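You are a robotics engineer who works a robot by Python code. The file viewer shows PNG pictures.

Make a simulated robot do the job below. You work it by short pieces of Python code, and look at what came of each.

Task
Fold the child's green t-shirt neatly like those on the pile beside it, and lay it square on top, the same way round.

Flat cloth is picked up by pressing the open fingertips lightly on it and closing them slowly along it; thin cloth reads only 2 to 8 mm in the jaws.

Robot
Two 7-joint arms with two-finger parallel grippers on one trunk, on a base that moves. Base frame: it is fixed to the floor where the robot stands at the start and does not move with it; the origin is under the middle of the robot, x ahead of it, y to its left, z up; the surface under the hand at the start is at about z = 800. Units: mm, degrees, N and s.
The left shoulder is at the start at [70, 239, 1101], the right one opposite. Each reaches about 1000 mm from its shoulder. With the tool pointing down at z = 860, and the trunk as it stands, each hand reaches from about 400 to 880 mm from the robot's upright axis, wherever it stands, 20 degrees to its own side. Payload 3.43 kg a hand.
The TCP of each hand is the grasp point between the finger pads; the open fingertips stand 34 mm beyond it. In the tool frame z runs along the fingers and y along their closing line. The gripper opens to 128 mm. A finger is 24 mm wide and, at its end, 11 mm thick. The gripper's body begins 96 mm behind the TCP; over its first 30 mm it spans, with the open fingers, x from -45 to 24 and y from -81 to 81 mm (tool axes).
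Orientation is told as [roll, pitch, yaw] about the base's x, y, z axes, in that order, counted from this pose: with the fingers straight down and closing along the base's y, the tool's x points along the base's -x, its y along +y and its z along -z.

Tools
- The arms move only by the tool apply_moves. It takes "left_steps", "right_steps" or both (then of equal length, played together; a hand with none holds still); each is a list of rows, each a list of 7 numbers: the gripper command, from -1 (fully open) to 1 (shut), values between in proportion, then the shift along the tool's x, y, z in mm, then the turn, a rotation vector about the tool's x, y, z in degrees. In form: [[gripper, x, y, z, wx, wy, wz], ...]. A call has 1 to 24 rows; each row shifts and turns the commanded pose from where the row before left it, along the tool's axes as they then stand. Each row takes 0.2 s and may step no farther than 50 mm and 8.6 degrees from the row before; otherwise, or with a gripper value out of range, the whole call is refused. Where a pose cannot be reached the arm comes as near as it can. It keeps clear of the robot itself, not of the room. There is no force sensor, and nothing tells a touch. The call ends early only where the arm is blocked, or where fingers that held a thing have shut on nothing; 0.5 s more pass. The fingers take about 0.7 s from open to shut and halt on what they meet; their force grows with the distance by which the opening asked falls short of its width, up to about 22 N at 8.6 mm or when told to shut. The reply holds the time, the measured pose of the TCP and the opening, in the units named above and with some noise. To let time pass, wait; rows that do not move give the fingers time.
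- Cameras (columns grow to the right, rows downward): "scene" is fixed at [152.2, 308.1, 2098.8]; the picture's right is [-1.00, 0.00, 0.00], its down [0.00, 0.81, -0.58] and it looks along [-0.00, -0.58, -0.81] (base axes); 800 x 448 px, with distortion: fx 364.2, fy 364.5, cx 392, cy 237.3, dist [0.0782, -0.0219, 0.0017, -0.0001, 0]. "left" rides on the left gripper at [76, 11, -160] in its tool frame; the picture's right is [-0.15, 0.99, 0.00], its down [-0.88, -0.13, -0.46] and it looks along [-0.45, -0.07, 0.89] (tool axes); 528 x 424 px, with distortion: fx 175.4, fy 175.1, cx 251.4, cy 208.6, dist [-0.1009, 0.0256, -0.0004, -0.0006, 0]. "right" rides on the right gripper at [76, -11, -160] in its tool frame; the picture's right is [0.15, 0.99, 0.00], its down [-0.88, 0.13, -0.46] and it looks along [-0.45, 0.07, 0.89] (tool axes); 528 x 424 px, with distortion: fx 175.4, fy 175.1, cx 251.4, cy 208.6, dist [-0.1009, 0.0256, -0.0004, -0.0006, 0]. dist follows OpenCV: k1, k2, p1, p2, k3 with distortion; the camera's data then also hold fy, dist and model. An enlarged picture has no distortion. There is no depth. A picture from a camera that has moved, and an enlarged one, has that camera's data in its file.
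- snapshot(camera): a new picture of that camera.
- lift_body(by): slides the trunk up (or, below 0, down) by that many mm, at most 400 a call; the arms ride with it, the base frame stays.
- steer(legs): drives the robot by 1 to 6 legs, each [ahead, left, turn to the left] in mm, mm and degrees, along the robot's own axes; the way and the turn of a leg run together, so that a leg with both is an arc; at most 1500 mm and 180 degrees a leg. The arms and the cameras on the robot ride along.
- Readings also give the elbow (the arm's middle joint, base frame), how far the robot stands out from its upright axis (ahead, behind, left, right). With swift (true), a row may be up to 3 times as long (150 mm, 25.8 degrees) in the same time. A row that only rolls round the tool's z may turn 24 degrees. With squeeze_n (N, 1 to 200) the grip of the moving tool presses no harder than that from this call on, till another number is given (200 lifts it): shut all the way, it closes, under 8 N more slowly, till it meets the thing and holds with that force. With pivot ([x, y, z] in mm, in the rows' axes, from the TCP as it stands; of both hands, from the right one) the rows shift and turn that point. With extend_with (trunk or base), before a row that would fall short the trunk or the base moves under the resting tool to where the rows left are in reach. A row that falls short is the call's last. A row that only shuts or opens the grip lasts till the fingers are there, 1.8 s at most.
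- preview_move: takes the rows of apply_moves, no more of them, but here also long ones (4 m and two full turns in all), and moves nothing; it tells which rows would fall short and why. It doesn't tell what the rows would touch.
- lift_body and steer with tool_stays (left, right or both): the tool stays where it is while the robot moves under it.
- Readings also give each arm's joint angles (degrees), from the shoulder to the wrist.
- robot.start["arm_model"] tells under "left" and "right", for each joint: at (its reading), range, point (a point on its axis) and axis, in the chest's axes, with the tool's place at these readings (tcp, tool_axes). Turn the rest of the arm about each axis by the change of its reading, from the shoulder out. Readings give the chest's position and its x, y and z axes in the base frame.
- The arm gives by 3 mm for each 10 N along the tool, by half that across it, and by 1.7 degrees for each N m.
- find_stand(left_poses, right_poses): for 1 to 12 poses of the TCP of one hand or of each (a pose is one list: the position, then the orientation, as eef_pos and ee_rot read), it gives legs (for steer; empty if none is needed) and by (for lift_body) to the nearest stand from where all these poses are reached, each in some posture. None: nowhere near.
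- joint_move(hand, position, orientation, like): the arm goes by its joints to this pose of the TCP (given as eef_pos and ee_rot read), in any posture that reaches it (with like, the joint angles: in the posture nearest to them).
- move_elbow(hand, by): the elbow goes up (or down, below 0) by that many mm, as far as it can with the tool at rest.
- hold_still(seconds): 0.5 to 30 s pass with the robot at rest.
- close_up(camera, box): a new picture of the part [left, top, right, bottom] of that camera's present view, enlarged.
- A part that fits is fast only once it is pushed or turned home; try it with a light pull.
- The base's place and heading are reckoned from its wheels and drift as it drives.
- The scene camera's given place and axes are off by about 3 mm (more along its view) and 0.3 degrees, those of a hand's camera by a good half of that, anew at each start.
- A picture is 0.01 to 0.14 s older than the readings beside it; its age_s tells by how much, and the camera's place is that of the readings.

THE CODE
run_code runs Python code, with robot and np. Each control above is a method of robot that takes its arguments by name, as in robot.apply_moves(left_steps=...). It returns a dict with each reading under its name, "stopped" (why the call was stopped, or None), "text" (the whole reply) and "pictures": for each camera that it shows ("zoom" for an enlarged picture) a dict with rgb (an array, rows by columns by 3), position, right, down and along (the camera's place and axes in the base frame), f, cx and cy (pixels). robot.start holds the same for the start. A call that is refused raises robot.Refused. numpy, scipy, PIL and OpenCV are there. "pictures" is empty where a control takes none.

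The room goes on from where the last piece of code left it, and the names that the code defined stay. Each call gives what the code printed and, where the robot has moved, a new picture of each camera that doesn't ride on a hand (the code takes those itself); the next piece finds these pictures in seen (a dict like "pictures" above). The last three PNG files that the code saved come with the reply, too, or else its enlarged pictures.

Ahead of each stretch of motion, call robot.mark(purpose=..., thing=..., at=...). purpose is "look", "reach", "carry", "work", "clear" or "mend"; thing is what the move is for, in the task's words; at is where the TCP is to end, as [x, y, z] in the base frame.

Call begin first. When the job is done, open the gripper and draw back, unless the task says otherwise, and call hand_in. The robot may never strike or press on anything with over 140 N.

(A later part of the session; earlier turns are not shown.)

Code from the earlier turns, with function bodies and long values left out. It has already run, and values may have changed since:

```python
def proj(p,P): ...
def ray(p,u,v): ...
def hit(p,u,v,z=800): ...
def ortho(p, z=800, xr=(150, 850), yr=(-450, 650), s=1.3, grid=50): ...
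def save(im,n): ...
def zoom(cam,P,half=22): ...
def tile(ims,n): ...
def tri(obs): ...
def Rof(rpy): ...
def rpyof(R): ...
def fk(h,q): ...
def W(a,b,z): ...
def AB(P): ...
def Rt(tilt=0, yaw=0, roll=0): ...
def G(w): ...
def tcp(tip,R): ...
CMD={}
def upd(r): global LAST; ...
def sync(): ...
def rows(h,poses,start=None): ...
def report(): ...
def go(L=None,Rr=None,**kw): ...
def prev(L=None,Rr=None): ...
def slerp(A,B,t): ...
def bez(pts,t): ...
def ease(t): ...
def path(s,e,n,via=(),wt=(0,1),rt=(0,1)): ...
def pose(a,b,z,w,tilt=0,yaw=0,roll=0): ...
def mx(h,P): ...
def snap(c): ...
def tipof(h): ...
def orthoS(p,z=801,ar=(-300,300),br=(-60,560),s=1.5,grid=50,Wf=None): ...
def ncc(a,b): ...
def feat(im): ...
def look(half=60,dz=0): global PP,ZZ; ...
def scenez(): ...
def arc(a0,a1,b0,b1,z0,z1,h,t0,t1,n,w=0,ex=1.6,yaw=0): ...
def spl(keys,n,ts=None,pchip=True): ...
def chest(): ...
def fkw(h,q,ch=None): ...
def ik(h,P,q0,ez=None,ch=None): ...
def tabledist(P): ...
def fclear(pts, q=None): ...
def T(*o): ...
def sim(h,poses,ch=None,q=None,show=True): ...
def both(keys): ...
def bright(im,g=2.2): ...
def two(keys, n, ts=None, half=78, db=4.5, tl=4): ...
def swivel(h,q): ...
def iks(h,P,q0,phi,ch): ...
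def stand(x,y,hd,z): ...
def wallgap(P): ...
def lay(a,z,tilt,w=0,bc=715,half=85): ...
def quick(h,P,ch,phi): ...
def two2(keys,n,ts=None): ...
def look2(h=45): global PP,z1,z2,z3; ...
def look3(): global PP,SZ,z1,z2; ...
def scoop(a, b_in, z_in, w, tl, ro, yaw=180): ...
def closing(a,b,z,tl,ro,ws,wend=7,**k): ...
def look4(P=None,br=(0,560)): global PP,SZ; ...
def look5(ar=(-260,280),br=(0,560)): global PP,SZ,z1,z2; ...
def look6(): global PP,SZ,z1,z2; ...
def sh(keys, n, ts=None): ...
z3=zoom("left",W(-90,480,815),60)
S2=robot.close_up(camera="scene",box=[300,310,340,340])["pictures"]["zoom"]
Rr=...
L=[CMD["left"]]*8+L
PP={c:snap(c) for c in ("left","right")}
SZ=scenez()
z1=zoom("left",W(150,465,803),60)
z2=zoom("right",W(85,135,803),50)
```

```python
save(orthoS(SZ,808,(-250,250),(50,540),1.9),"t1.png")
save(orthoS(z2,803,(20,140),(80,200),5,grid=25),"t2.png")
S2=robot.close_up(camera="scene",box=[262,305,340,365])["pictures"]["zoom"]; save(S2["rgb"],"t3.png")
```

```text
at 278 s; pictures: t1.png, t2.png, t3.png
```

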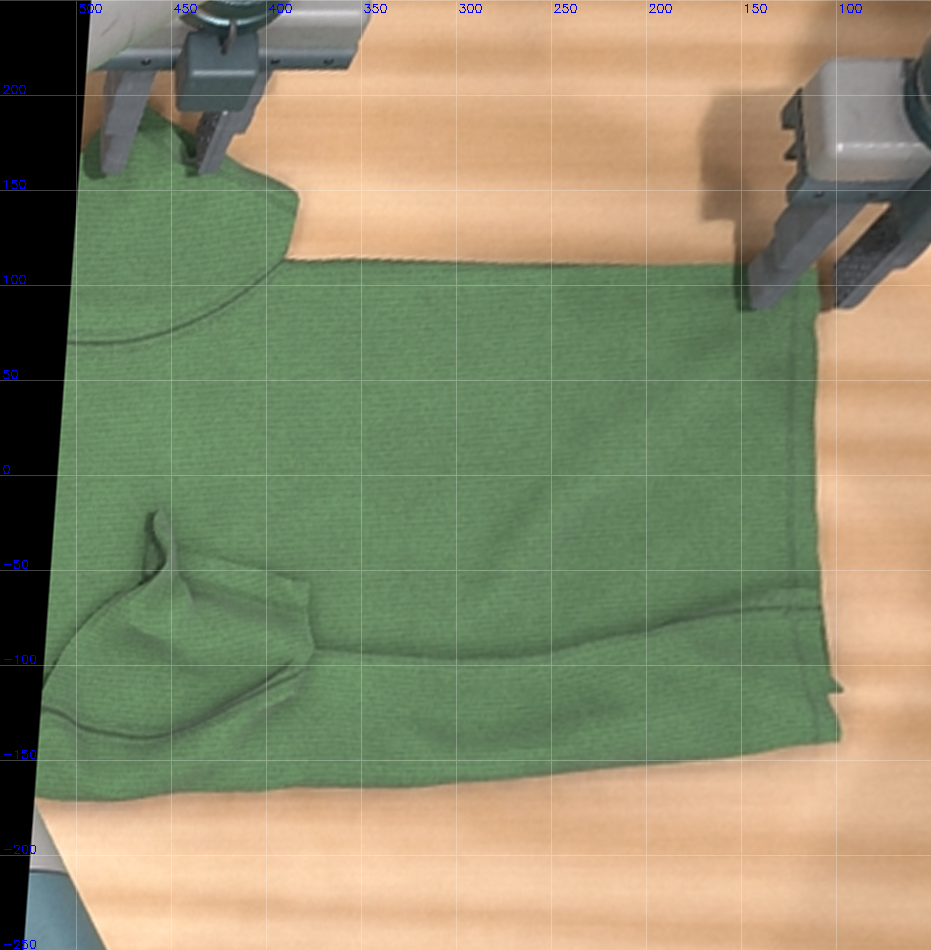

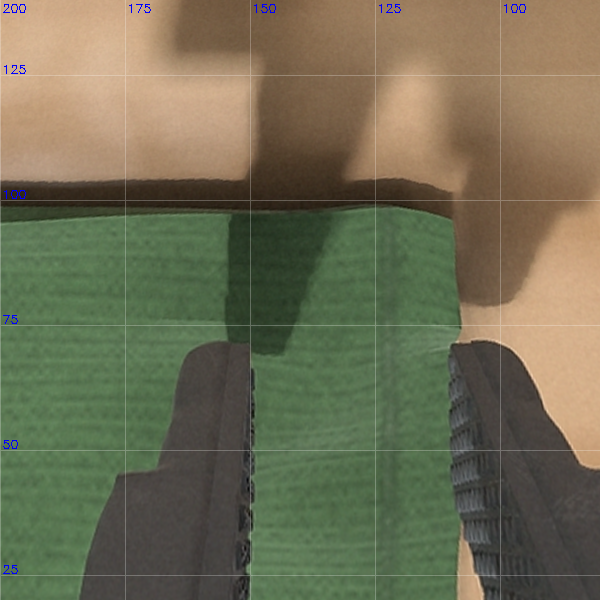

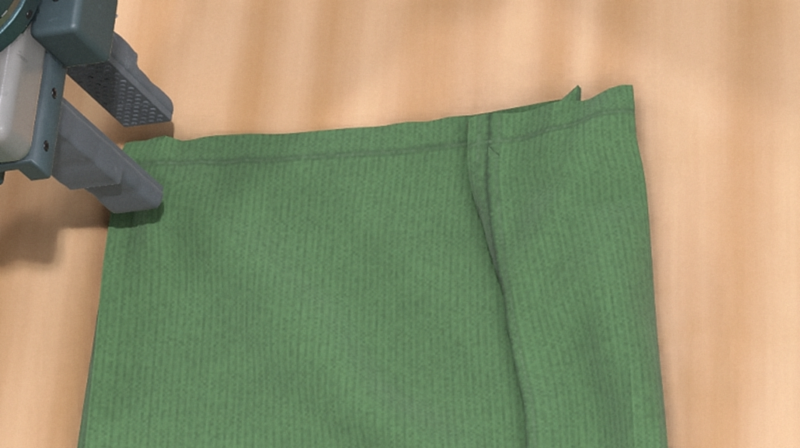

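```python
L=spl([(150,464,850,36,-4,180,0),(158,469,818,33,-6,180,0),(160,470,800.5,33,-6,180,0)],5,[0,0.5,1])+[pose(160,470,800.5,33,-6,180,0)]
Rr=spl([(80,132,840,34,-8,180,0),(81,135,815,34,-6,180,0),(81,135,800.5,34,-6,180,0)],5,[0,0.5,1])+[pose(81,135,800.5,34,-6,180,0)]
robot.mark(purpose="reach",thing="green t-shirt (far sleeve and far hem corner)",at=[float(x) for x in L[-1][0]])
r=go(L,Rr)
z1=zoom("left",tipof("left"),45); z2=zoom("right",tipof("right"),45); save(tile([z1["rgb"],z2["rgb"]],2),"t1.png")
```

```text
left tip(a,b,z) [159.1 470.3 803.2] err [-0.9  0.3  2.7] rot err [-0.2  0.1  0. ] w 32.7 elbow [425.0, 342.0, 1192.0] q [90.2, 32.1, -111.6, 77.6, -80.2, 72.9, 46.9]
right tip(a,b,z) [ 82.2 136.1 803. ] err [1.  1.1 2.5] rot err [ 0.  -0.3  0.1] w 31.9 elbow [445.0, -481.0, 1127.0] q [79.5, 23.7, -93.5, 87.1, -94.5, 84.7, 59.8]
t 279.2 chest [-19.6, -99.2, 1202.2] base [-25.0, -97.5, 0.3] stopped None
at 279 s; pictures: scene, t1.png
```

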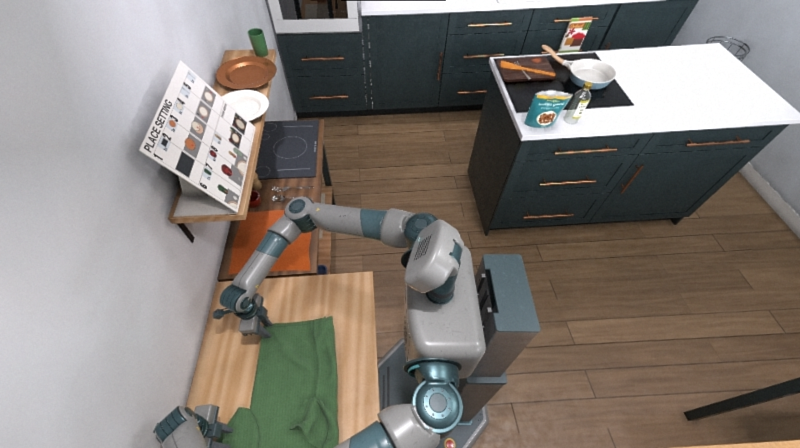

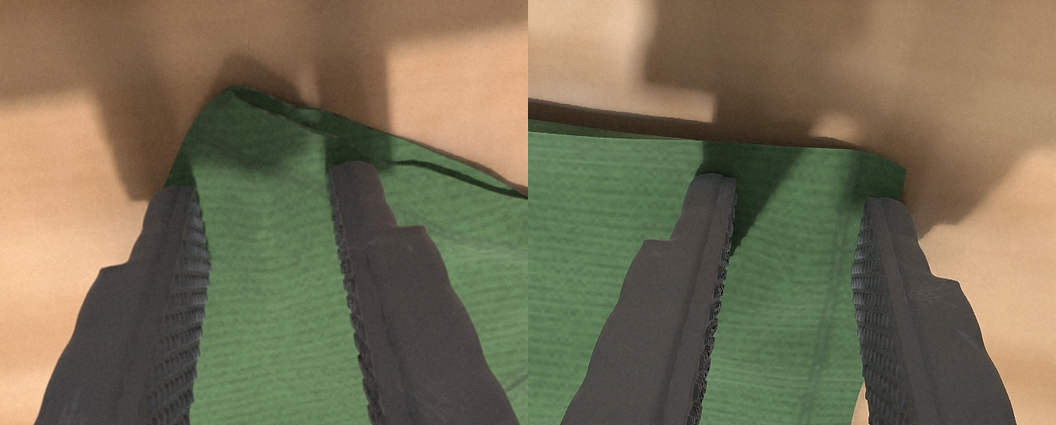

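```python
ws=(28,23,18,13,8,4,0,0)
L=[pose(160,470,800.5,w,-6,180,0) for w in ws]+[pose(160,470,808,0,-5,180,0),pose(158,470,822,0,-2,180,0)]
Rr=[pose(81,135,800.5,w,-6,180,0) for w in ws]+[pose(81,135,806,0,-5,180,0),pose(80,133,814,0,-2,180,0)]
r=go(L,Rr)
z1=zoom("left",tipof("left"),55); z2=zoom("right",tipof("right"),55); save(tile([z1["rgb"],z2["rgb"]],2),"t1.png"); SZ=scenez(); save(SZ["rgb"],"t2.png")
```

```text
left tip(a,b,z) [157.3 470.2 820.9] err [-0.6  0.2 -1.1] rot err [-0.2  0.2  0.2] w 4.2 elbow [416.0, 359.0, 1207.0] q [92.7, 34.6, -111.9, 84.2, -83.8, 71.0, 51.9]
right tip(a,b,z) [ 80.5 133.6 813.1] err [ 0.5  0.6 -0.9] rot err [ 0.1  0.1 -0.1] w 3.4 elbow [441.0, -495.0, 1133.0] q [80.3, 25.8, -93.4, 92.5, -97.4, 83.6, 63.5]
t 288.6 chest [-17.6, -98.9, 1202.0] base [-25.0, -97.5, 0.3] stopped None
at 289 s; pictures: scene, t1.png, t2.png
```

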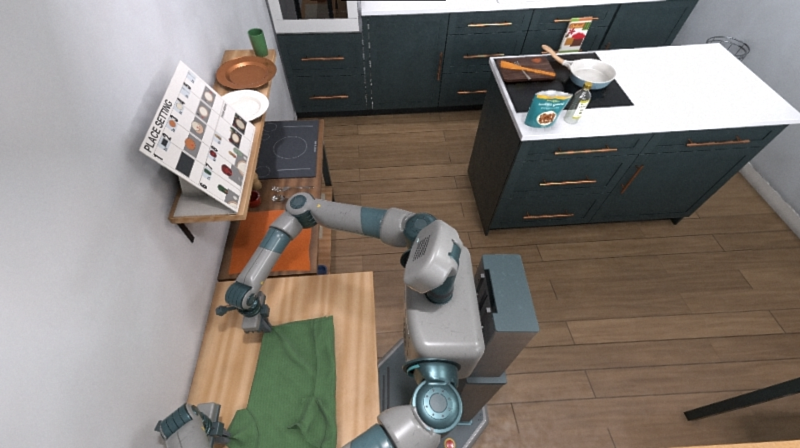

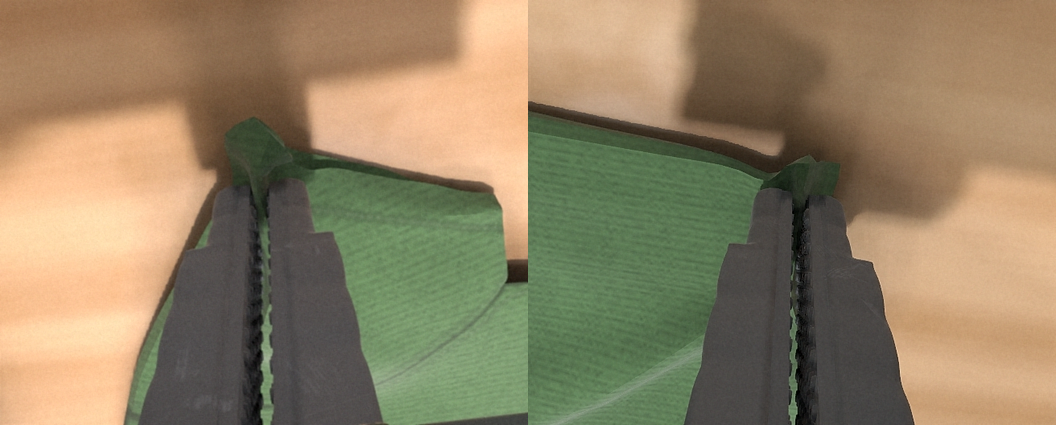

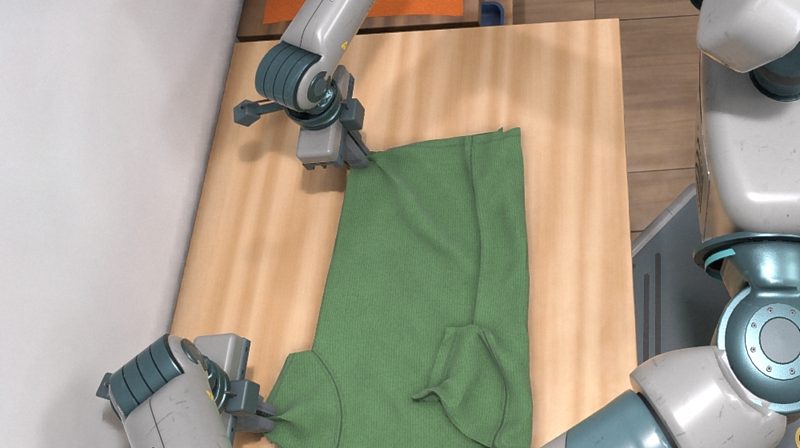

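```python
L=spl([(158,470,822,0,-2,180,0),(216,458,826,0,10,180,0)],6)
Rr=spl([(80,133,814,0,-2,180,0),(136,112,816,0,8,180,0)],6)
print(prev(L,Rr)[:300]); q=sim("left",L[-1:]+[pose(80,450,910,0,20,180,0),pose(-10,448,870,0,25,180,0),pose(-50,448,825,0,25,180,0)]); sim("right",Rr[-1:]+[pose(100,112,840,0,30,180,0),pose(65,112,828,0,45,180,0)])
robot.mark(purpose="work",thing="green t-shirt (draw it smooth before the far fold)",at=[float(x) for x in L[-1][0]])
```

```text
every row is in reach
   l [  93.   33. -112.   83.  -94.   64.   56.] err 0.0 margin 35.0 j 3 elbow [ 425.  347. 1207.] wrist [ 659.  131. 1092.]
   l [ 100.   44. -110.  122. -111.   73.   86.] err 0.0 margin 22.0 j 4 elbow [ 372.  420. 1248.] wrist [ 478.  110. 1164.]
   l [  93.   46. -112.  140. -129.   81.  105.] err 0.0 margin 4.0 j 4 elbow [ 370.  426. 1204.] wrist [ 367.  100. 1115.]
   l [  86.   44. -115.  144. -139.   85.  111.] err 0.0 margin 0.0 j 4 elbow [ 373.  420. 1162.] wrist [ 327.   98. 1070.]
   r [  81.   27.  -94.   91. -106.   78.   61.] err 0.0 margin 37.0 j 6 elbow [ 438. -505. 1136.] wrist [ 612. -219. 1083.]
   r [  76.   35.  -93.  117. -135.   80.   83.] err 0.0 margin 27.0 j 4 elbow [ 406. -557. 1112.] wrist [ 479. -229. 1074.]
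   r [  68.   37.  -98.  129. -162.   86.   93.] err 0.0 margin 2.0 j 5 elbow [ 381. -570. 1063.] wrist [ 389. -235. 1019.]
at 289 s; pictures: scene
```

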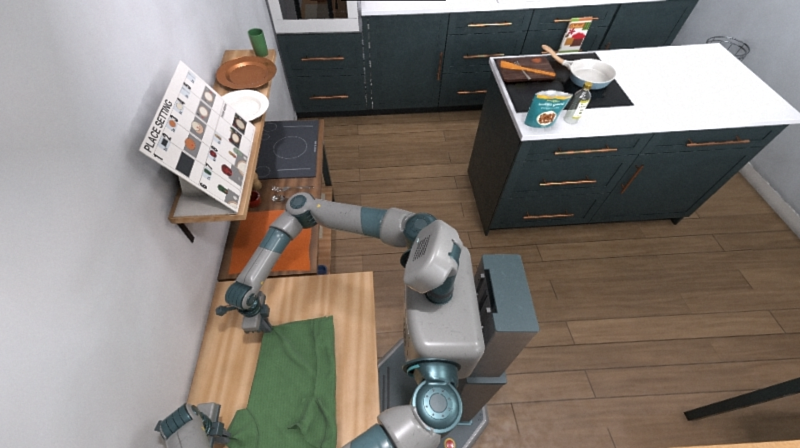

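```python
L=spl([(158,470,822,0,-2,180,0),(242,458,826,0,15,180,0)],8)
Rr=spl([(80,133,814,0,-2,180,0),(163,112,816,0,8,180,0)],8)
print(prev(L,Rr)[:300])
P=L[-1]; cam=P[0]+P[1]@np.array([76,11,-160]); print("camera",AB(cam).round())
robot.mark(purpose="work",thing="green t-shirt (draw it smooth before the far fold)",at=[float(x) for x in L[-1][0]])
r=go(L,Rr)
PP={c:snap(c) for c in ("left","right")}
SZ=scenez()
save(tile([PP["left"]["rgb"],PP["right"]["rgb"]],2),"t1.png")
save(SZ["rgb"],"t2.png"); save(orthoS(SZ,808,(-200,300),(50,540),1.9),"t3.png")
```

```text
every row is in reach
camera [ 265.  447. 1033.]
left tip(a,b,z) [240.9 458.6 824.2] err [-1.   0.5 -1.7] rot err [-0.1  0.2  0.2] w 4.2 elbow [423.0, 347.0, 1205.0] q [92.3, 32.8, -112.3, 82.7, -98.9, 60.8, 58.7]
right tip(a,b,z) [162.9 113.  815.3] err [-0.2  1.  -0.7] rot err [-0.  -0.  -0.2] w 3.4 elbow [443.0, -491.0, 1136.0] q [80.7, 25.2, -93.2, 85.2, -105.0, 77.8, 58.2]
t 290.9 chest [-17.5, -99.1, 1202.0] base [-25.0, -97.4, 0.3] stopped None
at 291 s; pictures: scene, t1.png, t2.png, t3.png
```

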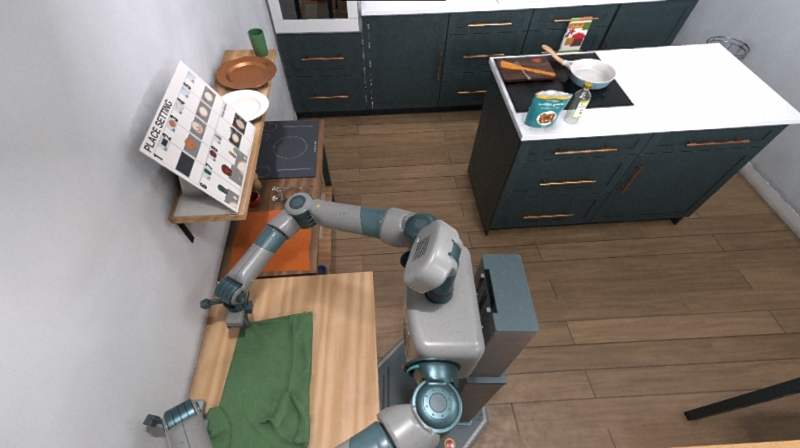

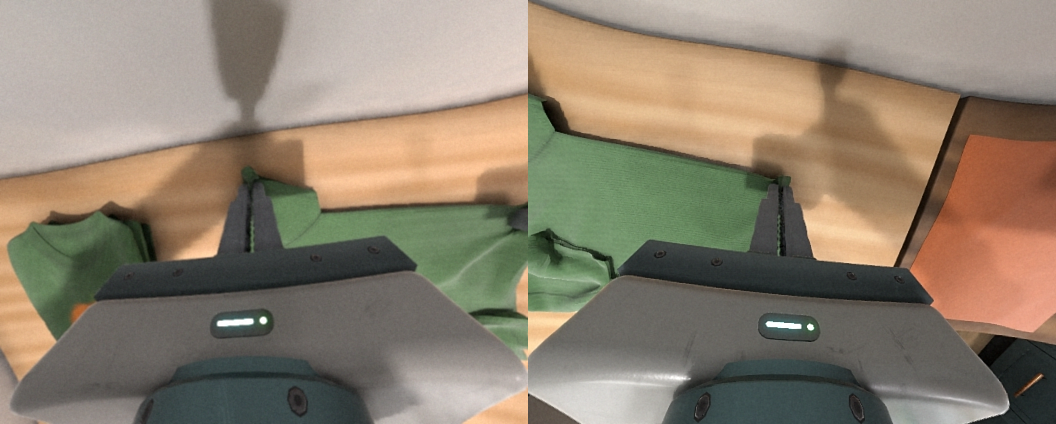

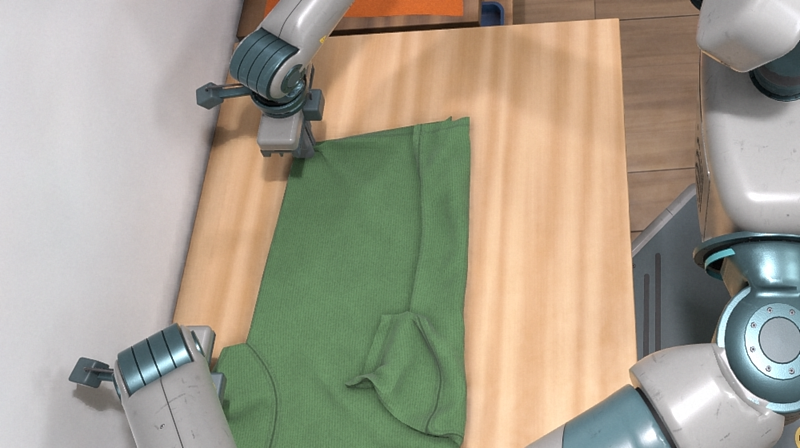

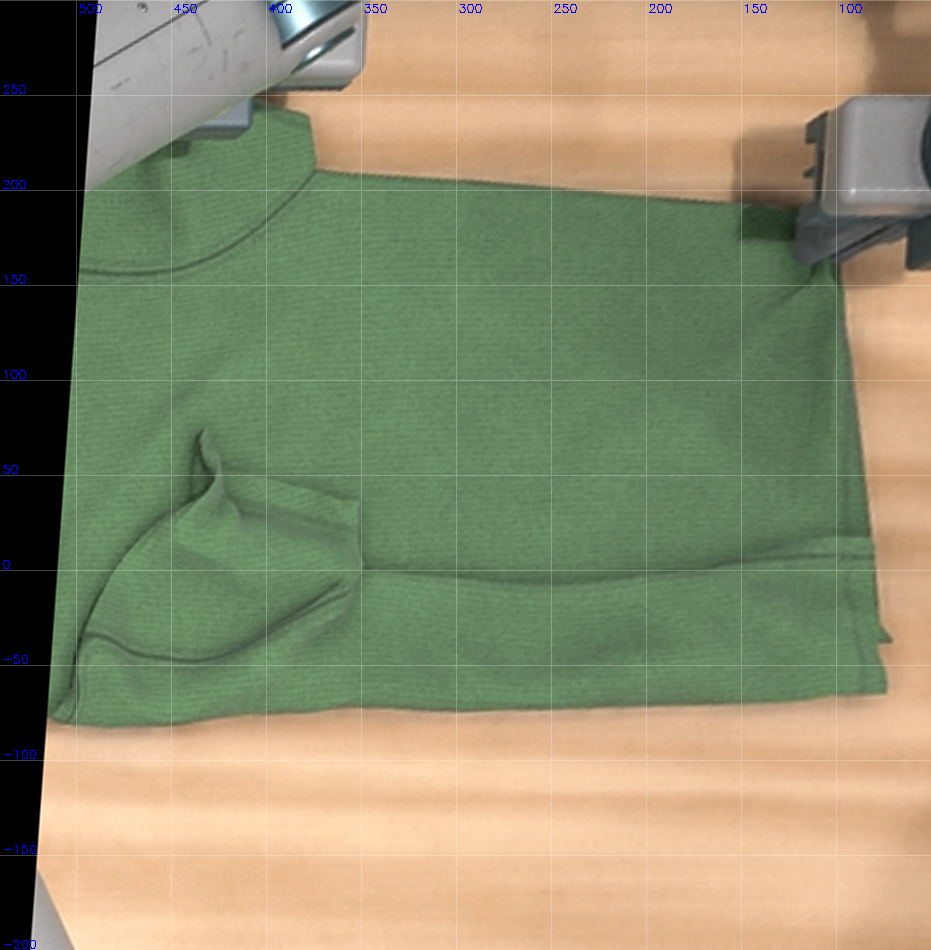

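```python
L=spl([(242,458,826,0,15,180,0),(205,456,884,0,16,180,0),(140,453,916,0,18,180,0),(70,450,893,0,20,180,0),(22,448,852,0,22,180,0),(5,448,832,0,22,180,0)],16,[0,0.22,0.46,0.7,0.89,1])
Rr=spl([(163,112,816,0,8,180,0),(152,112,831,0,17,180,0),(132,111,841,0,26,180,0),(110,110,839,0,32,180,0),(94,110,831,0,35,180,0),(88,110,826,0,36,180,0)],16,[0,0.22,0.46,0.7,0.89,1])
print(prev(L,Rr)[:300],mx("left",L)); sim("left",L[3::4]); sim("right",Rr[3::4])
```

```text
every row is in reach (np.float64(22.7), np.float64(0.9))
   l [  99.   37. -112.   95. -100.   66.   66.] err 0.0 margin 35.0 j 3 elbow [ 406.  375. 1244.] wrist [ 613.  125. 1149.]
   l [ 102.   42. -112.  112. -105.   69.   78.] err 0.0 margin 32.0 j 4 elbow [ 382.  405. 1262.] wrist [ 534.  117. 1171.]
   l [  99.   44. -113.  127. -117.   72.   92.] err 0.0 margin 17.0 j 4 elbow [ 373.  420. 1239.] wrist [ 452.  108. 1137.]
   l [  92.   44. -116.  134. -129.   75.  102.] err 0.0 margin 10.0 j 4 elbow [ 375.  420. 1196.] wrist [ 395.  102. 1082.]
   r [  80.   30.  -93.   98. -116.   76.   68.] err 0.0 margin 39.0 j 6 elbow [ 431. -522. 1136.] wrist [ 580. -222. 1089.]
   r [  79.   33.  -94.  110. -129.   77.   78.] err 0.0 margin 34.0 j 4 elbow [ 416. -546. 1126.] wrist [ 519. -227. 1081.]
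   r [  76.   35.  -95.  118. -139.   79.   85.] err 0.0 margin 25.0 j 5 elbow [ 405. -559. 1111.] wrist [ 473. -231. 1064.]
   r [  73.   36.  -97.  121. -146.   81.   89.] err 0.0 margin 18.0 j 5 elbow [ 397. -564. 1095.] wrist [ 444. -233. 1044.]
at 291 s; pictures: scene
```

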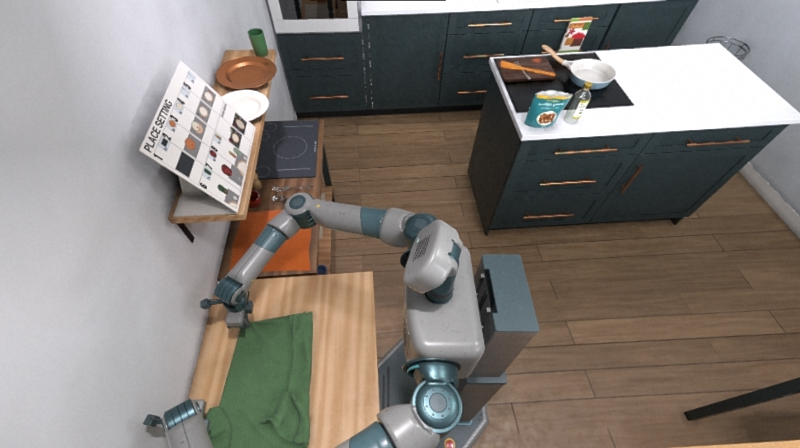

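```python
robot.mark(purpose="work",thing="green t-shirt (fold the far side in)",at=[float(x) for x in L[-1][0]])
r=go(L,Rr)
PP={c:snap(c) for c in ("left","right")}
SZ=scenez()
save(tile([PP["left"]["rgb"],PP["right"]["rgb"]],2),"t1.png")
save(SZ["rgb"],"t2.png"); save(orthoS(SZ,812,(-200,300),(50,540),1.9),"t3.png")
```

```text
left tip(a,b,z) [  3.8 448.  831.6] err [-1.1 -0.1 -0.3] rot err [-0.1  0.2 -0. ] w 4.2 elbow [374.0, 417.0, 1207.0] q [93.2, 44.0, -117.9, 134.5, -129.8, 74.2, 103.9]
right tip(a,b,z) [ 88.  110.9 825.7] err [-0.1  0.8 -0.3] rot err [ 0.1 -0.1  0.2] w 3.4 elbow [399.0, -564.0, 1105.0] q [75.1, 35.9, -98.8, 121.9, -146.5, 79.9, 90.3]
t 294.9 chest [-18.7, -99.1, 1203.3] base [-25.0, -97.4, 0.3] stopped None
at 295 s; pictures: scene, t1.png, t2.png, t3.png
```

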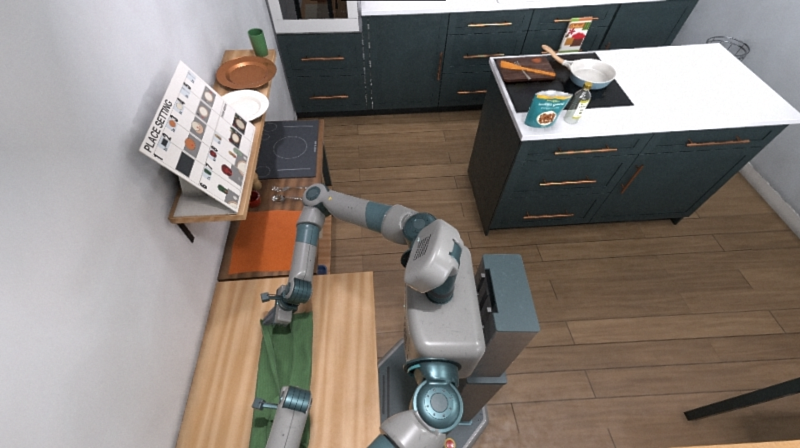

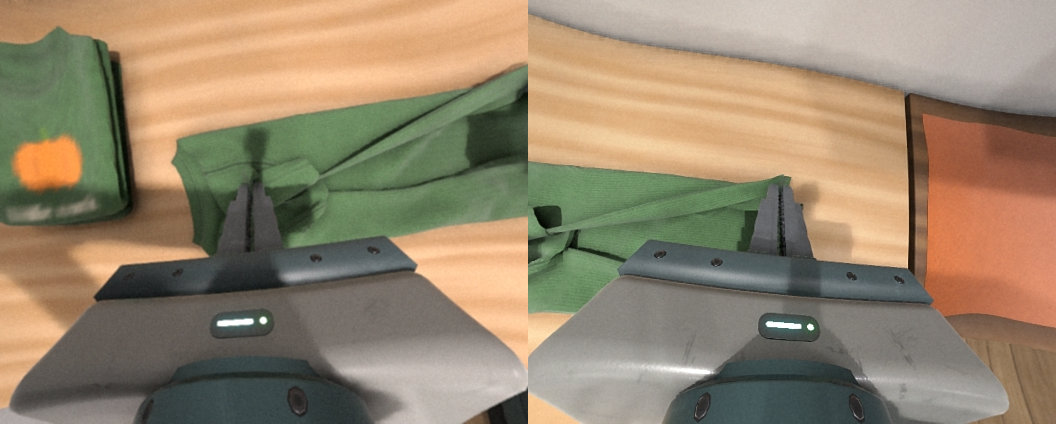

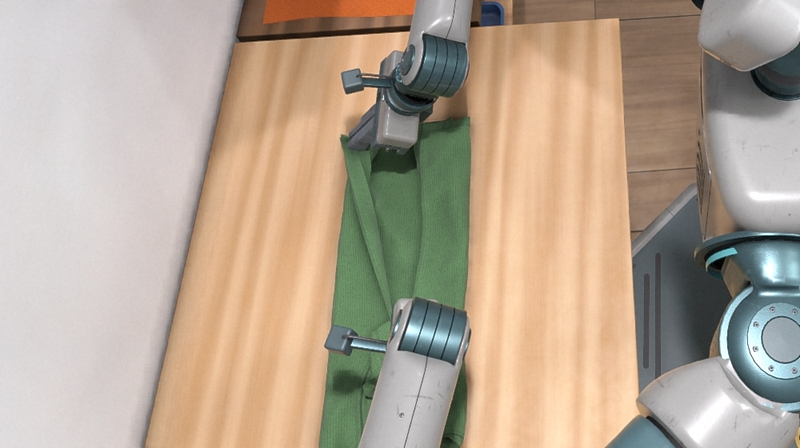

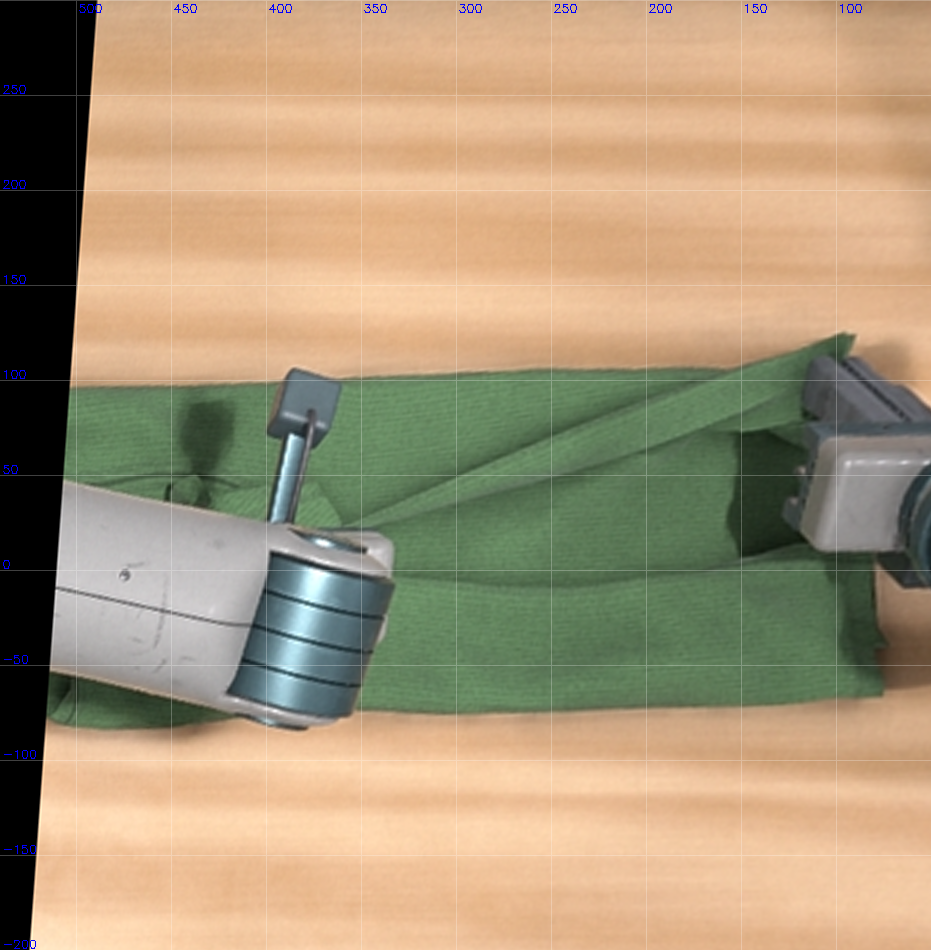

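```python
L=spl([(5,448,832,0,22,180,0),(38,449,872,0,21,180,0),(105,451,900,0,19,180,0),(176,454,882,0,17,180,0)],10)
L+=spl([(176,454,882,0,17,180,0),(135,452,894,0,20,180,0),(90,450,880,0,24,180,0),(56,448,856,0,27,180,0),(43,448,834,0,28,180,0)],11)
Rr=spl([(88,110,826,0,36,180,0),(105,110,836,0,33,180,0),(132,111,836,0,27,180,0),(154,111,824,0,22,180,0)],10)
Rr+=spl([(154,111,824,0,22,180,0),(144,111,832,0,28,180,0),(134,110,835,0,34,180,0),(126,110,834,0,39,180,0),(121,110,831,0,42,180,0)],11)
print(prev(L,Rr)[:300],mx("left",L)); sim("left",L[-1:]); sim("right",Rr[-1:])
robot.mark(purpose="mend",thing="green t-shirt (widen the far fold to the pile's width)",at=[float(x) for x in L[-1][0]])
r=go(L,Rr)
PP={c:snap(c) for c in ("left","right")}
SZ=scenez()
save(tile([PP["left"]["rgb"],PP["right"]["rgb"]],2),"t1.png")
save(SZ["rgb"],"t2.png"); save(orthoS(SZ,812,(-200,300),(50,540),1.9),"t3.png")
```

```text
every row is in reach (np.float64(24.2), np.float64(1.5))
   l [  92.   43. -118.  131. -136.   74.  104.] err 0.0 margin 13.0 j 4 elbow [ 378.  415. 1201.] wrist [ 407.  103. 1072.]
   r [  74.   35.  -99.  118. -153.   77.   91.] err 0.0 margin 11.0 j 5 elbow [ 400. -559. 1099.] wrist [ 455. -232. 1032.]
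left tip(a,b,z) [ 41.7 447.9 833.5] err [-1.1 -0.1 -0.4] rot err [-0.1  0.3 -0. ] w 4.2 elbow [377.0, 414.0, 1206.0] q [93.1, 43.4, -119.0, 131.9, -136.2, 73.5, 104.7]
right tip(a,b,z) [121.1 110.5 830.6] err [ 0.1  0.5 -0.4] rot err [-0.1 -0.   0.1] w 3.4 elbow [401.0, -560.0, 1102.0] q [74.9, 35.3, -99.9, 119.1, -153.1, 77.7, 91.1]
t 299.8 chest [-18.7, -99.2, 1203.1] base [-25.0, -97.4, 0.3] stopped None
at 300 s; pictures: scene, t1.png, t2.png, t3.png
```

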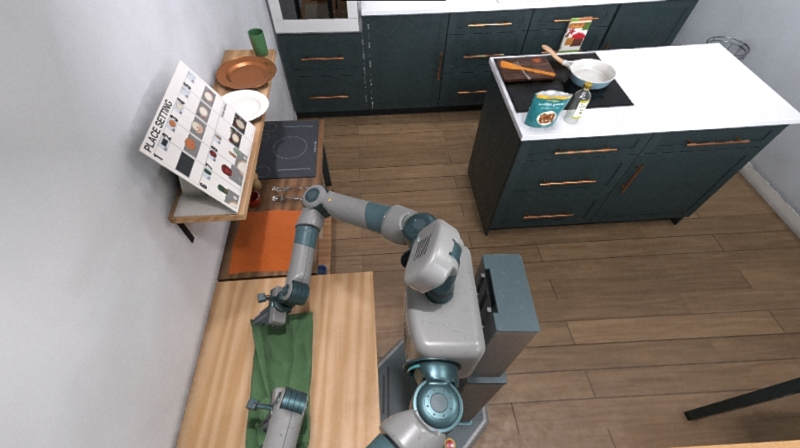

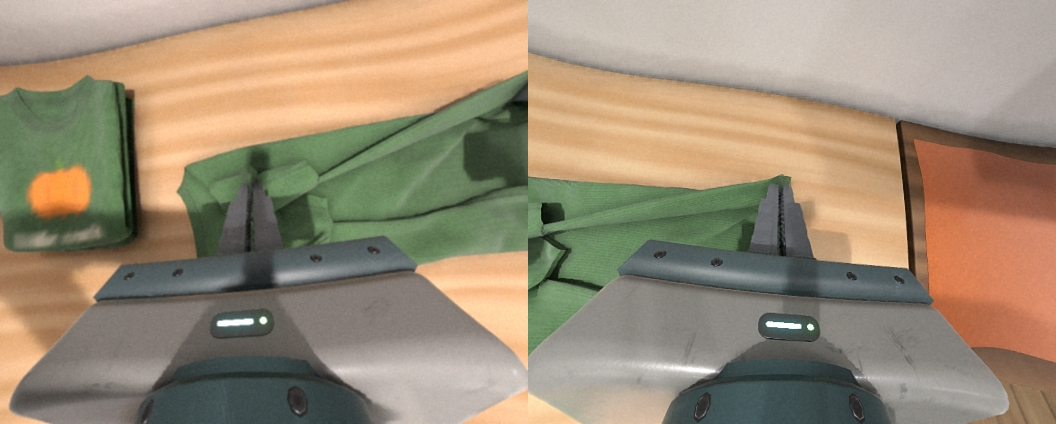

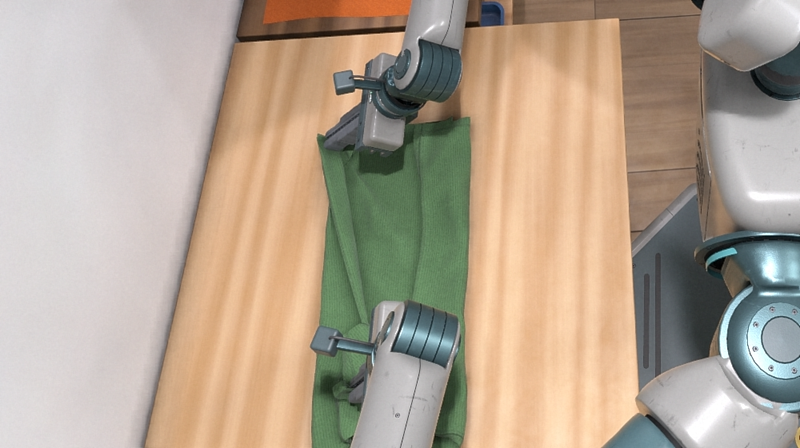

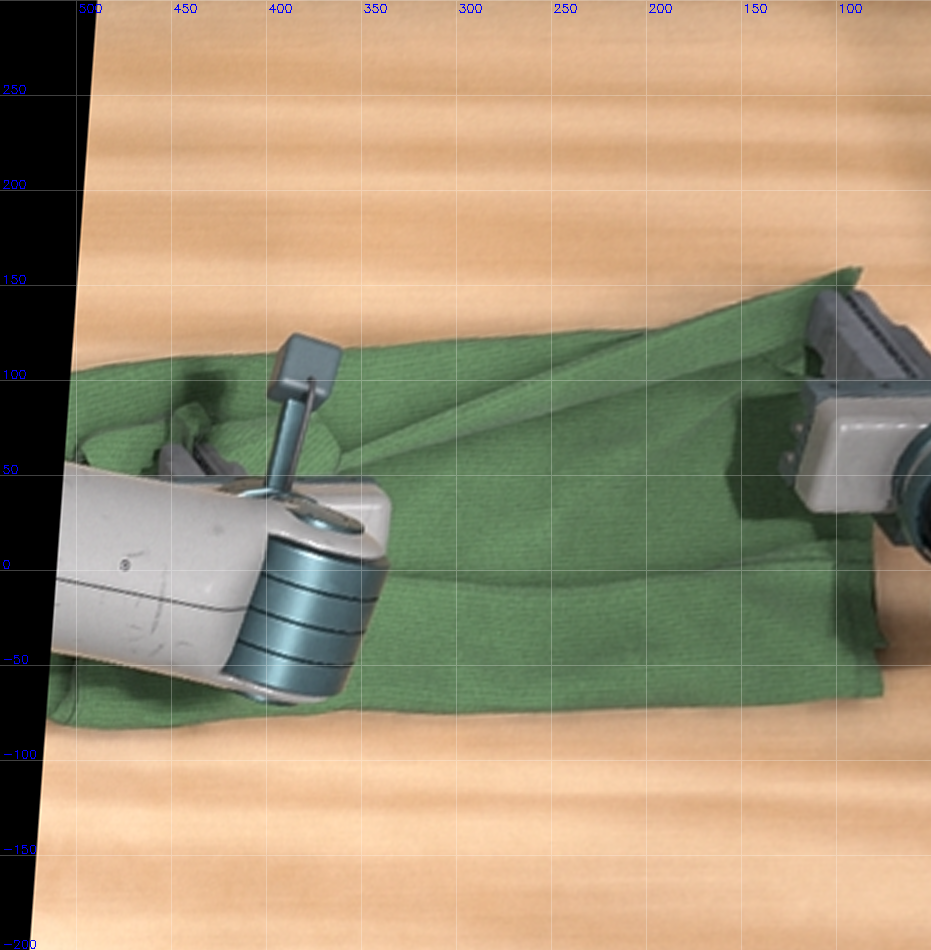

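```python
L=[pose(43,448,832,12,28,180,0),pose(43,448,832,26,28,180,0),pose(40,448,840,38,27,180,0),pose(36,448,862,44,24,180,0),pose(44,447,885,48,20,180,0),pose(68,445,893,50,15,180,0),pose(95,443,886,50,10,180,0),pose(110,442,872,50,7,180,0)]
Rr=[pose(121,110,830,12,42,180,0),pose(121,110,830,26,42,180,0),pose(116,110,836,36,40,180,0),pose(110,112,856,42,35,180,0),pose(118,118,878,48,28,180,0),pose(142,126,886,54,21,180,0),pose(165,134,878,58,15,180,0),pose(178,138,862,58,11,180,0)]
print(prev(L,Rr)[:300],mx("right",Rr))
robot.mark(purpose="clear",thing="green t-shirt (far flap)",at=[float(x) for x in L[-1][0]])
r=go(L,Rr)
PP={c:snap(c) for c in ("left","right")}
SZ=scenez(); z1=zoom("left",W(50,450,820),75); z2=zoom("right",W(120,160,820),75)
save(tile([PP["left"]["rgb"],PP["right"]["rgb"],z1["rgb"],z2["rgb"]],2),"t1.png")
save(SZ["rgb"],"t2.png"); save(orthoS(SZ,812,(-200,300),(50,540),1.9),"t3.png")
```

```text
every row is in reach (np.float64(30.5), np.float64(7.0))
left tip(a,b,z) [109.1 442.4 870.7] err [-0.8  0.4 -1.2] rot err [-0.   0.2 -0.1] w 51.3 elbow [397.0, 383.0, 1250.0] q [99.7, 38.4, -113.6, 105.4, -94.3, 68.7, 71.2]
right tip(a,b,z) [178.  139.1 861.6] err [-0.1  0.9 -0.4] rot err [0.3 0.  0.1] w 58.5 elbow [452.0, -476.0, 1163.0] q [84.7, 23.0, -92.8, 85.6, -104.2, 78.8, 60.3]
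t 302.5 chest [-17.7, -98.8, 1202.5] base [-25.0, -97.4, 0.3] stopped None
at 303 s; pictures: scene, t1.png, t2.png, t3.png
```

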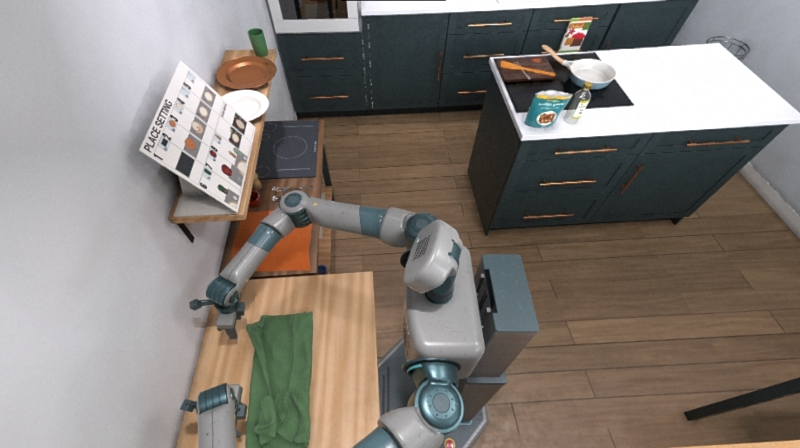

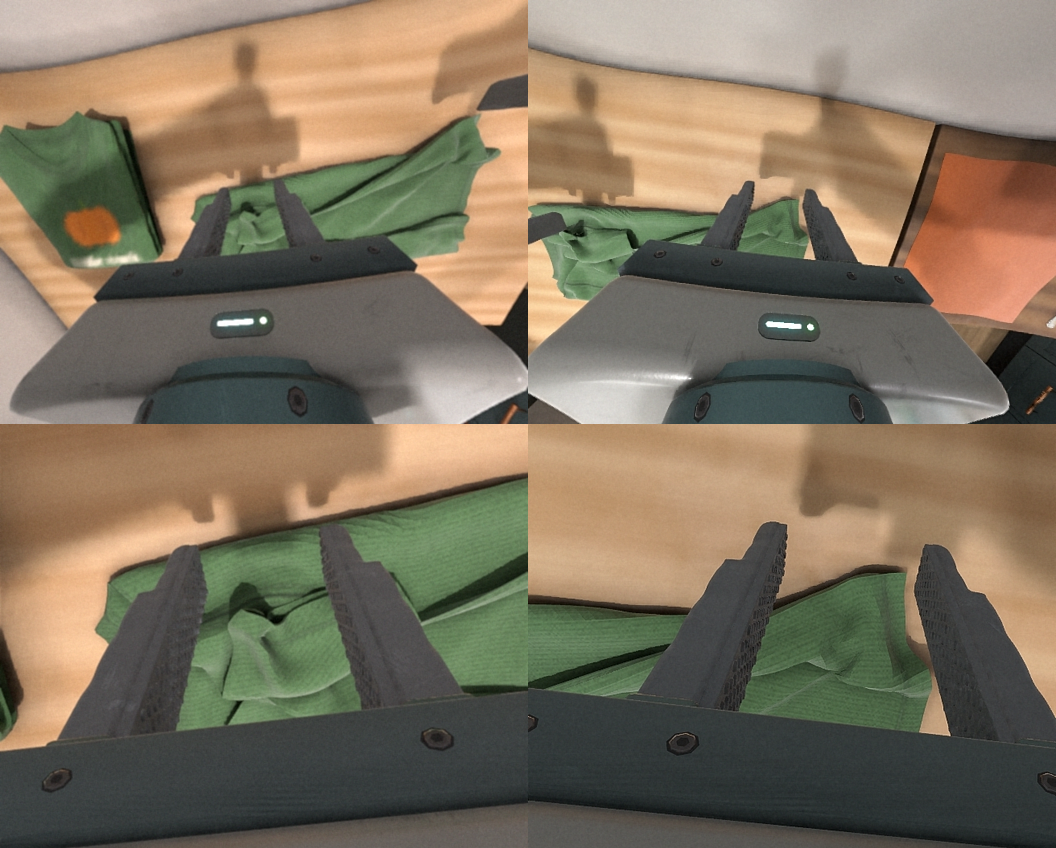

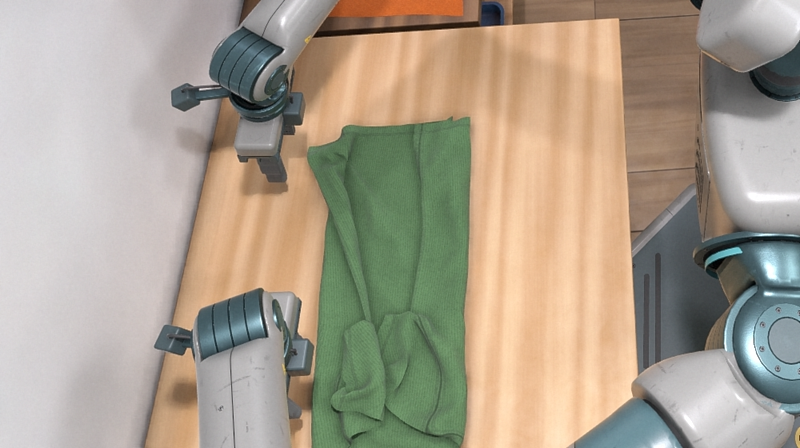

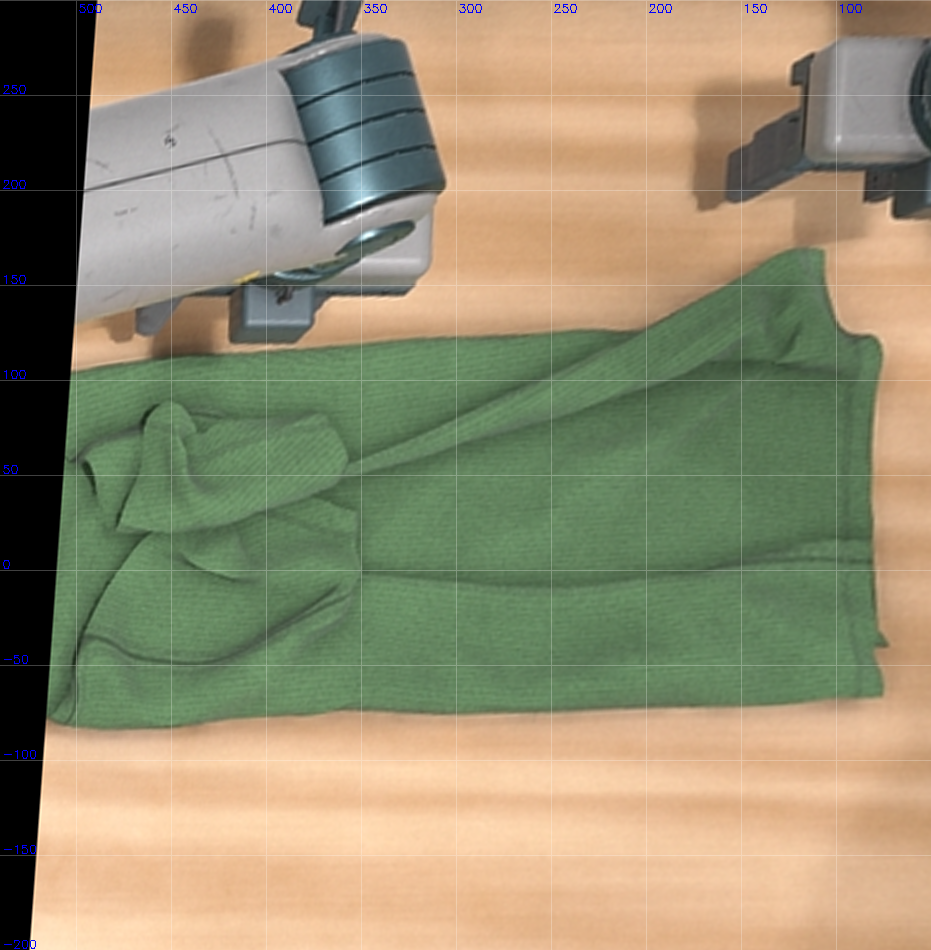

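```python
z1=zoom("left",W(55,440,825),45); z3=zoom("right",W(55,440,825),32)
z2=zoom("right",W(135,125,820),40); z4=zoom("left",W(135,125,820),25)
S2=robot.close_up(camera="scene",box=[250,385,310,448])["pictures"]["zoom"]
save(tile([z1["rgb"],z3["rgb"],z2["rgb"],z4["rgb"]],2),"t1.png"); save(S2["rgb"],"t2.png")
S3=robot.close_up(camera="scene",box=[245,305,295,345])["pictures"]["zoom"]; save(S3["rgb"],"t3.png")
```

```text
at 303 s; pictures: t1.png, t2.png, t3.png
```

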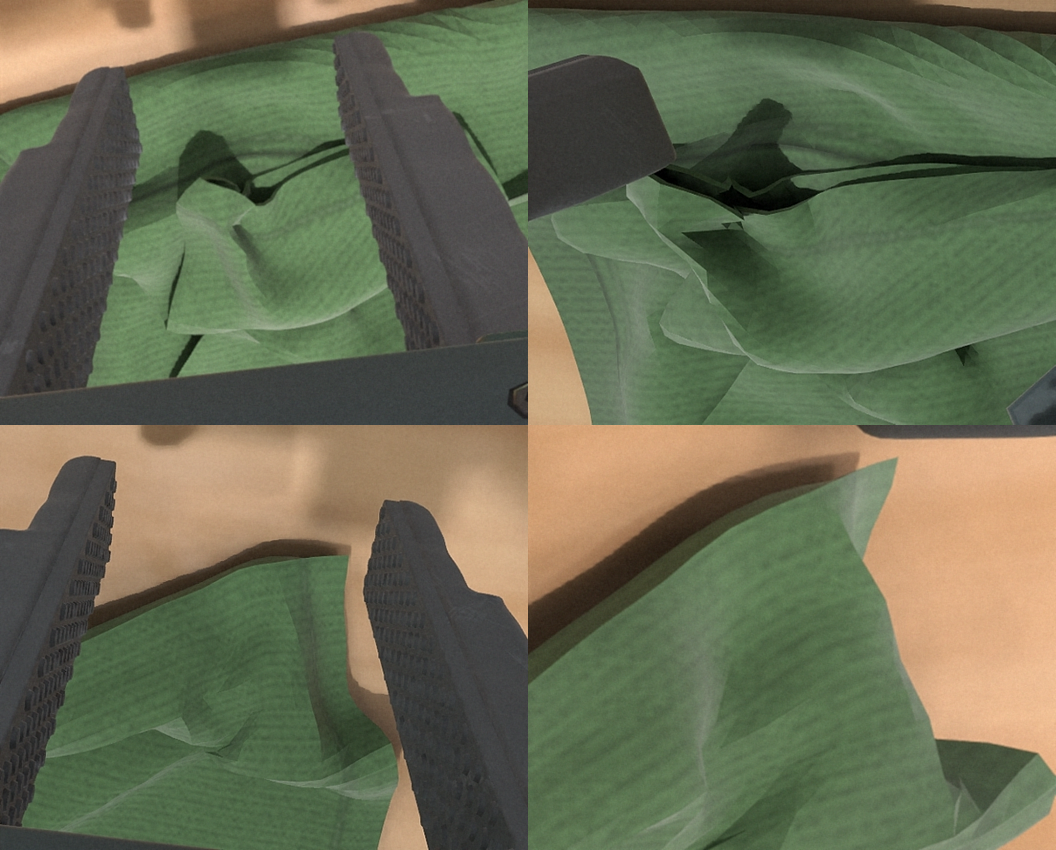

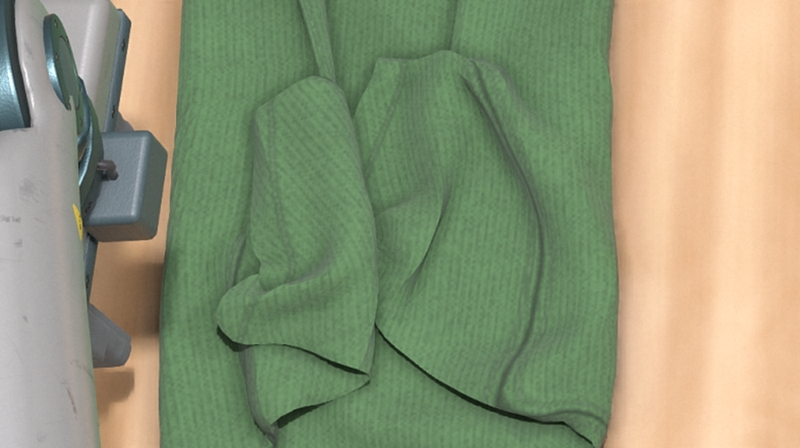

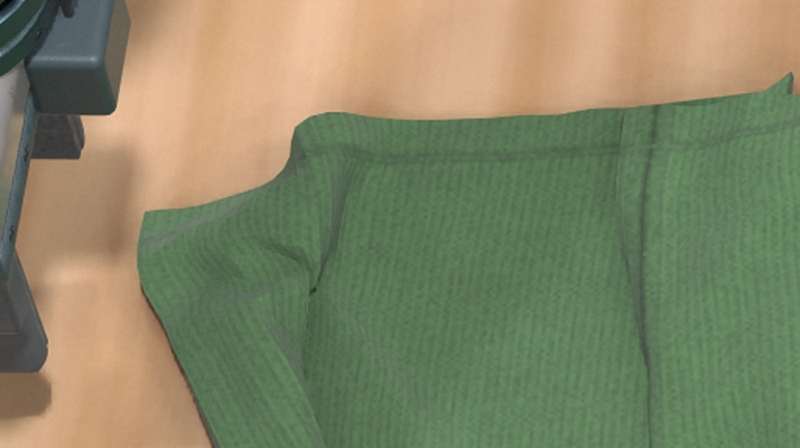

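```python
print("hem corner",T((z2,348-0,556-425),(z4,897-528,458-425)), "(z2 is left-bottom tile)")
print("hem corner w scene",T((z4,897-528,458-425),(S3,146,211)))
print("hem bump",T((z4,1040-528,755-425),(S3,310,118)))
print("sleeve inner corner",T((z1,168,328),(z3,663-528,325)),T((z1,168,328),(S2,371,374)))
print("sleeve tip",T((z1,197,180),(z3,628-528,185)),T((z1,197,180),(S2,218,325)))
print("cuff pt",T((z1,270,203),(z3,800-528,205)))
```

```text
hem corner (array([161.1, 104.2, 807.1]), [0.88, 0.88]) (z2 is left-bottom tile)
hem corner w scene (array([164.5, 109.3, 813.4]), [3.22, 3.22])
hem bump (array([112.7,  84.4, 823.8]), [2.07, 2.07])
sleeve inner corner (array([ 14.7, 480.5, 822.6]), [0.58, 0.58]) (array([ 15.5, 481. , 824.4]), [1.03, 1.03])
sleeve tip (array([ 70.3, 458.7, 837.6]), [3.27, 3.27]) (array([ 76.3, 460.2, 842.7]), [1.63, 1.63])
cuff pt (array([ 56.6, 438.3, 822.6]), [0.08, 0.08])
at 303 s; pictures: none, as the robot has not moved
```

```python
L=spl([(110,442,872,50,7,180,0),(108,436,842,38,2,180,0),(92,434,824,36,-4,180,0),(55,434,823,36,-8,180,0),(10,434,824,36,-10,180,0),(-40,434,824,36,-12,180,0),(-58,434,850,36,-12,180,0)],18,[0,0.15,0.28,0.46,0.66,0.88,1])
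Rr=spl([(178,138,862,58,11,180,0),(183,137,825,40,2,180,0),(181,136,802.5,36,-4,180,0),(168,136,803,36,-8,180,0),(153,136,813,36,-13,180,0),(136,136,826,36,-18,180,0)],18,[0,0.22,0.42,0.6,0.8,1])
print(prev(L,Rr)[:300],mx("left",L)); sim("right",Rr[7::5]); 
print("cam a max",max(AB(P[0]+P[1]@np.array([102,0,-160]))[0] for P in Rr),max(AB(P[0]+P[1]@np.array([102,0,-190]))[0] for P in Rr))
```

```text
every row is in reach (np.float64(17.9), np.float64(2.8))
   r [ 79.  14. -91.  61. -94.  85.  43.] err 0.0 margin 30.0 j 6 elbow [ 464. -410. 1124.] wrist [ 714. -188. 1072.]
   r [ 79.  13. -90.  58. -90.  90.  41.] err 0.0 margin 25.0 j 6 elbow [ 466. -402. 1124.] wrist [ 723. -188. 1073.]
   r [ 80.  12. -90.  55. -86.  97.  40.] err 0.0 margin 18.0 j 6 elbow [ 468. -394. 1129.] wrist [ 731. -187. 1083.]
cam a max 297.77873088394 302.9354449225219
at 303 s; pictures: scene
```

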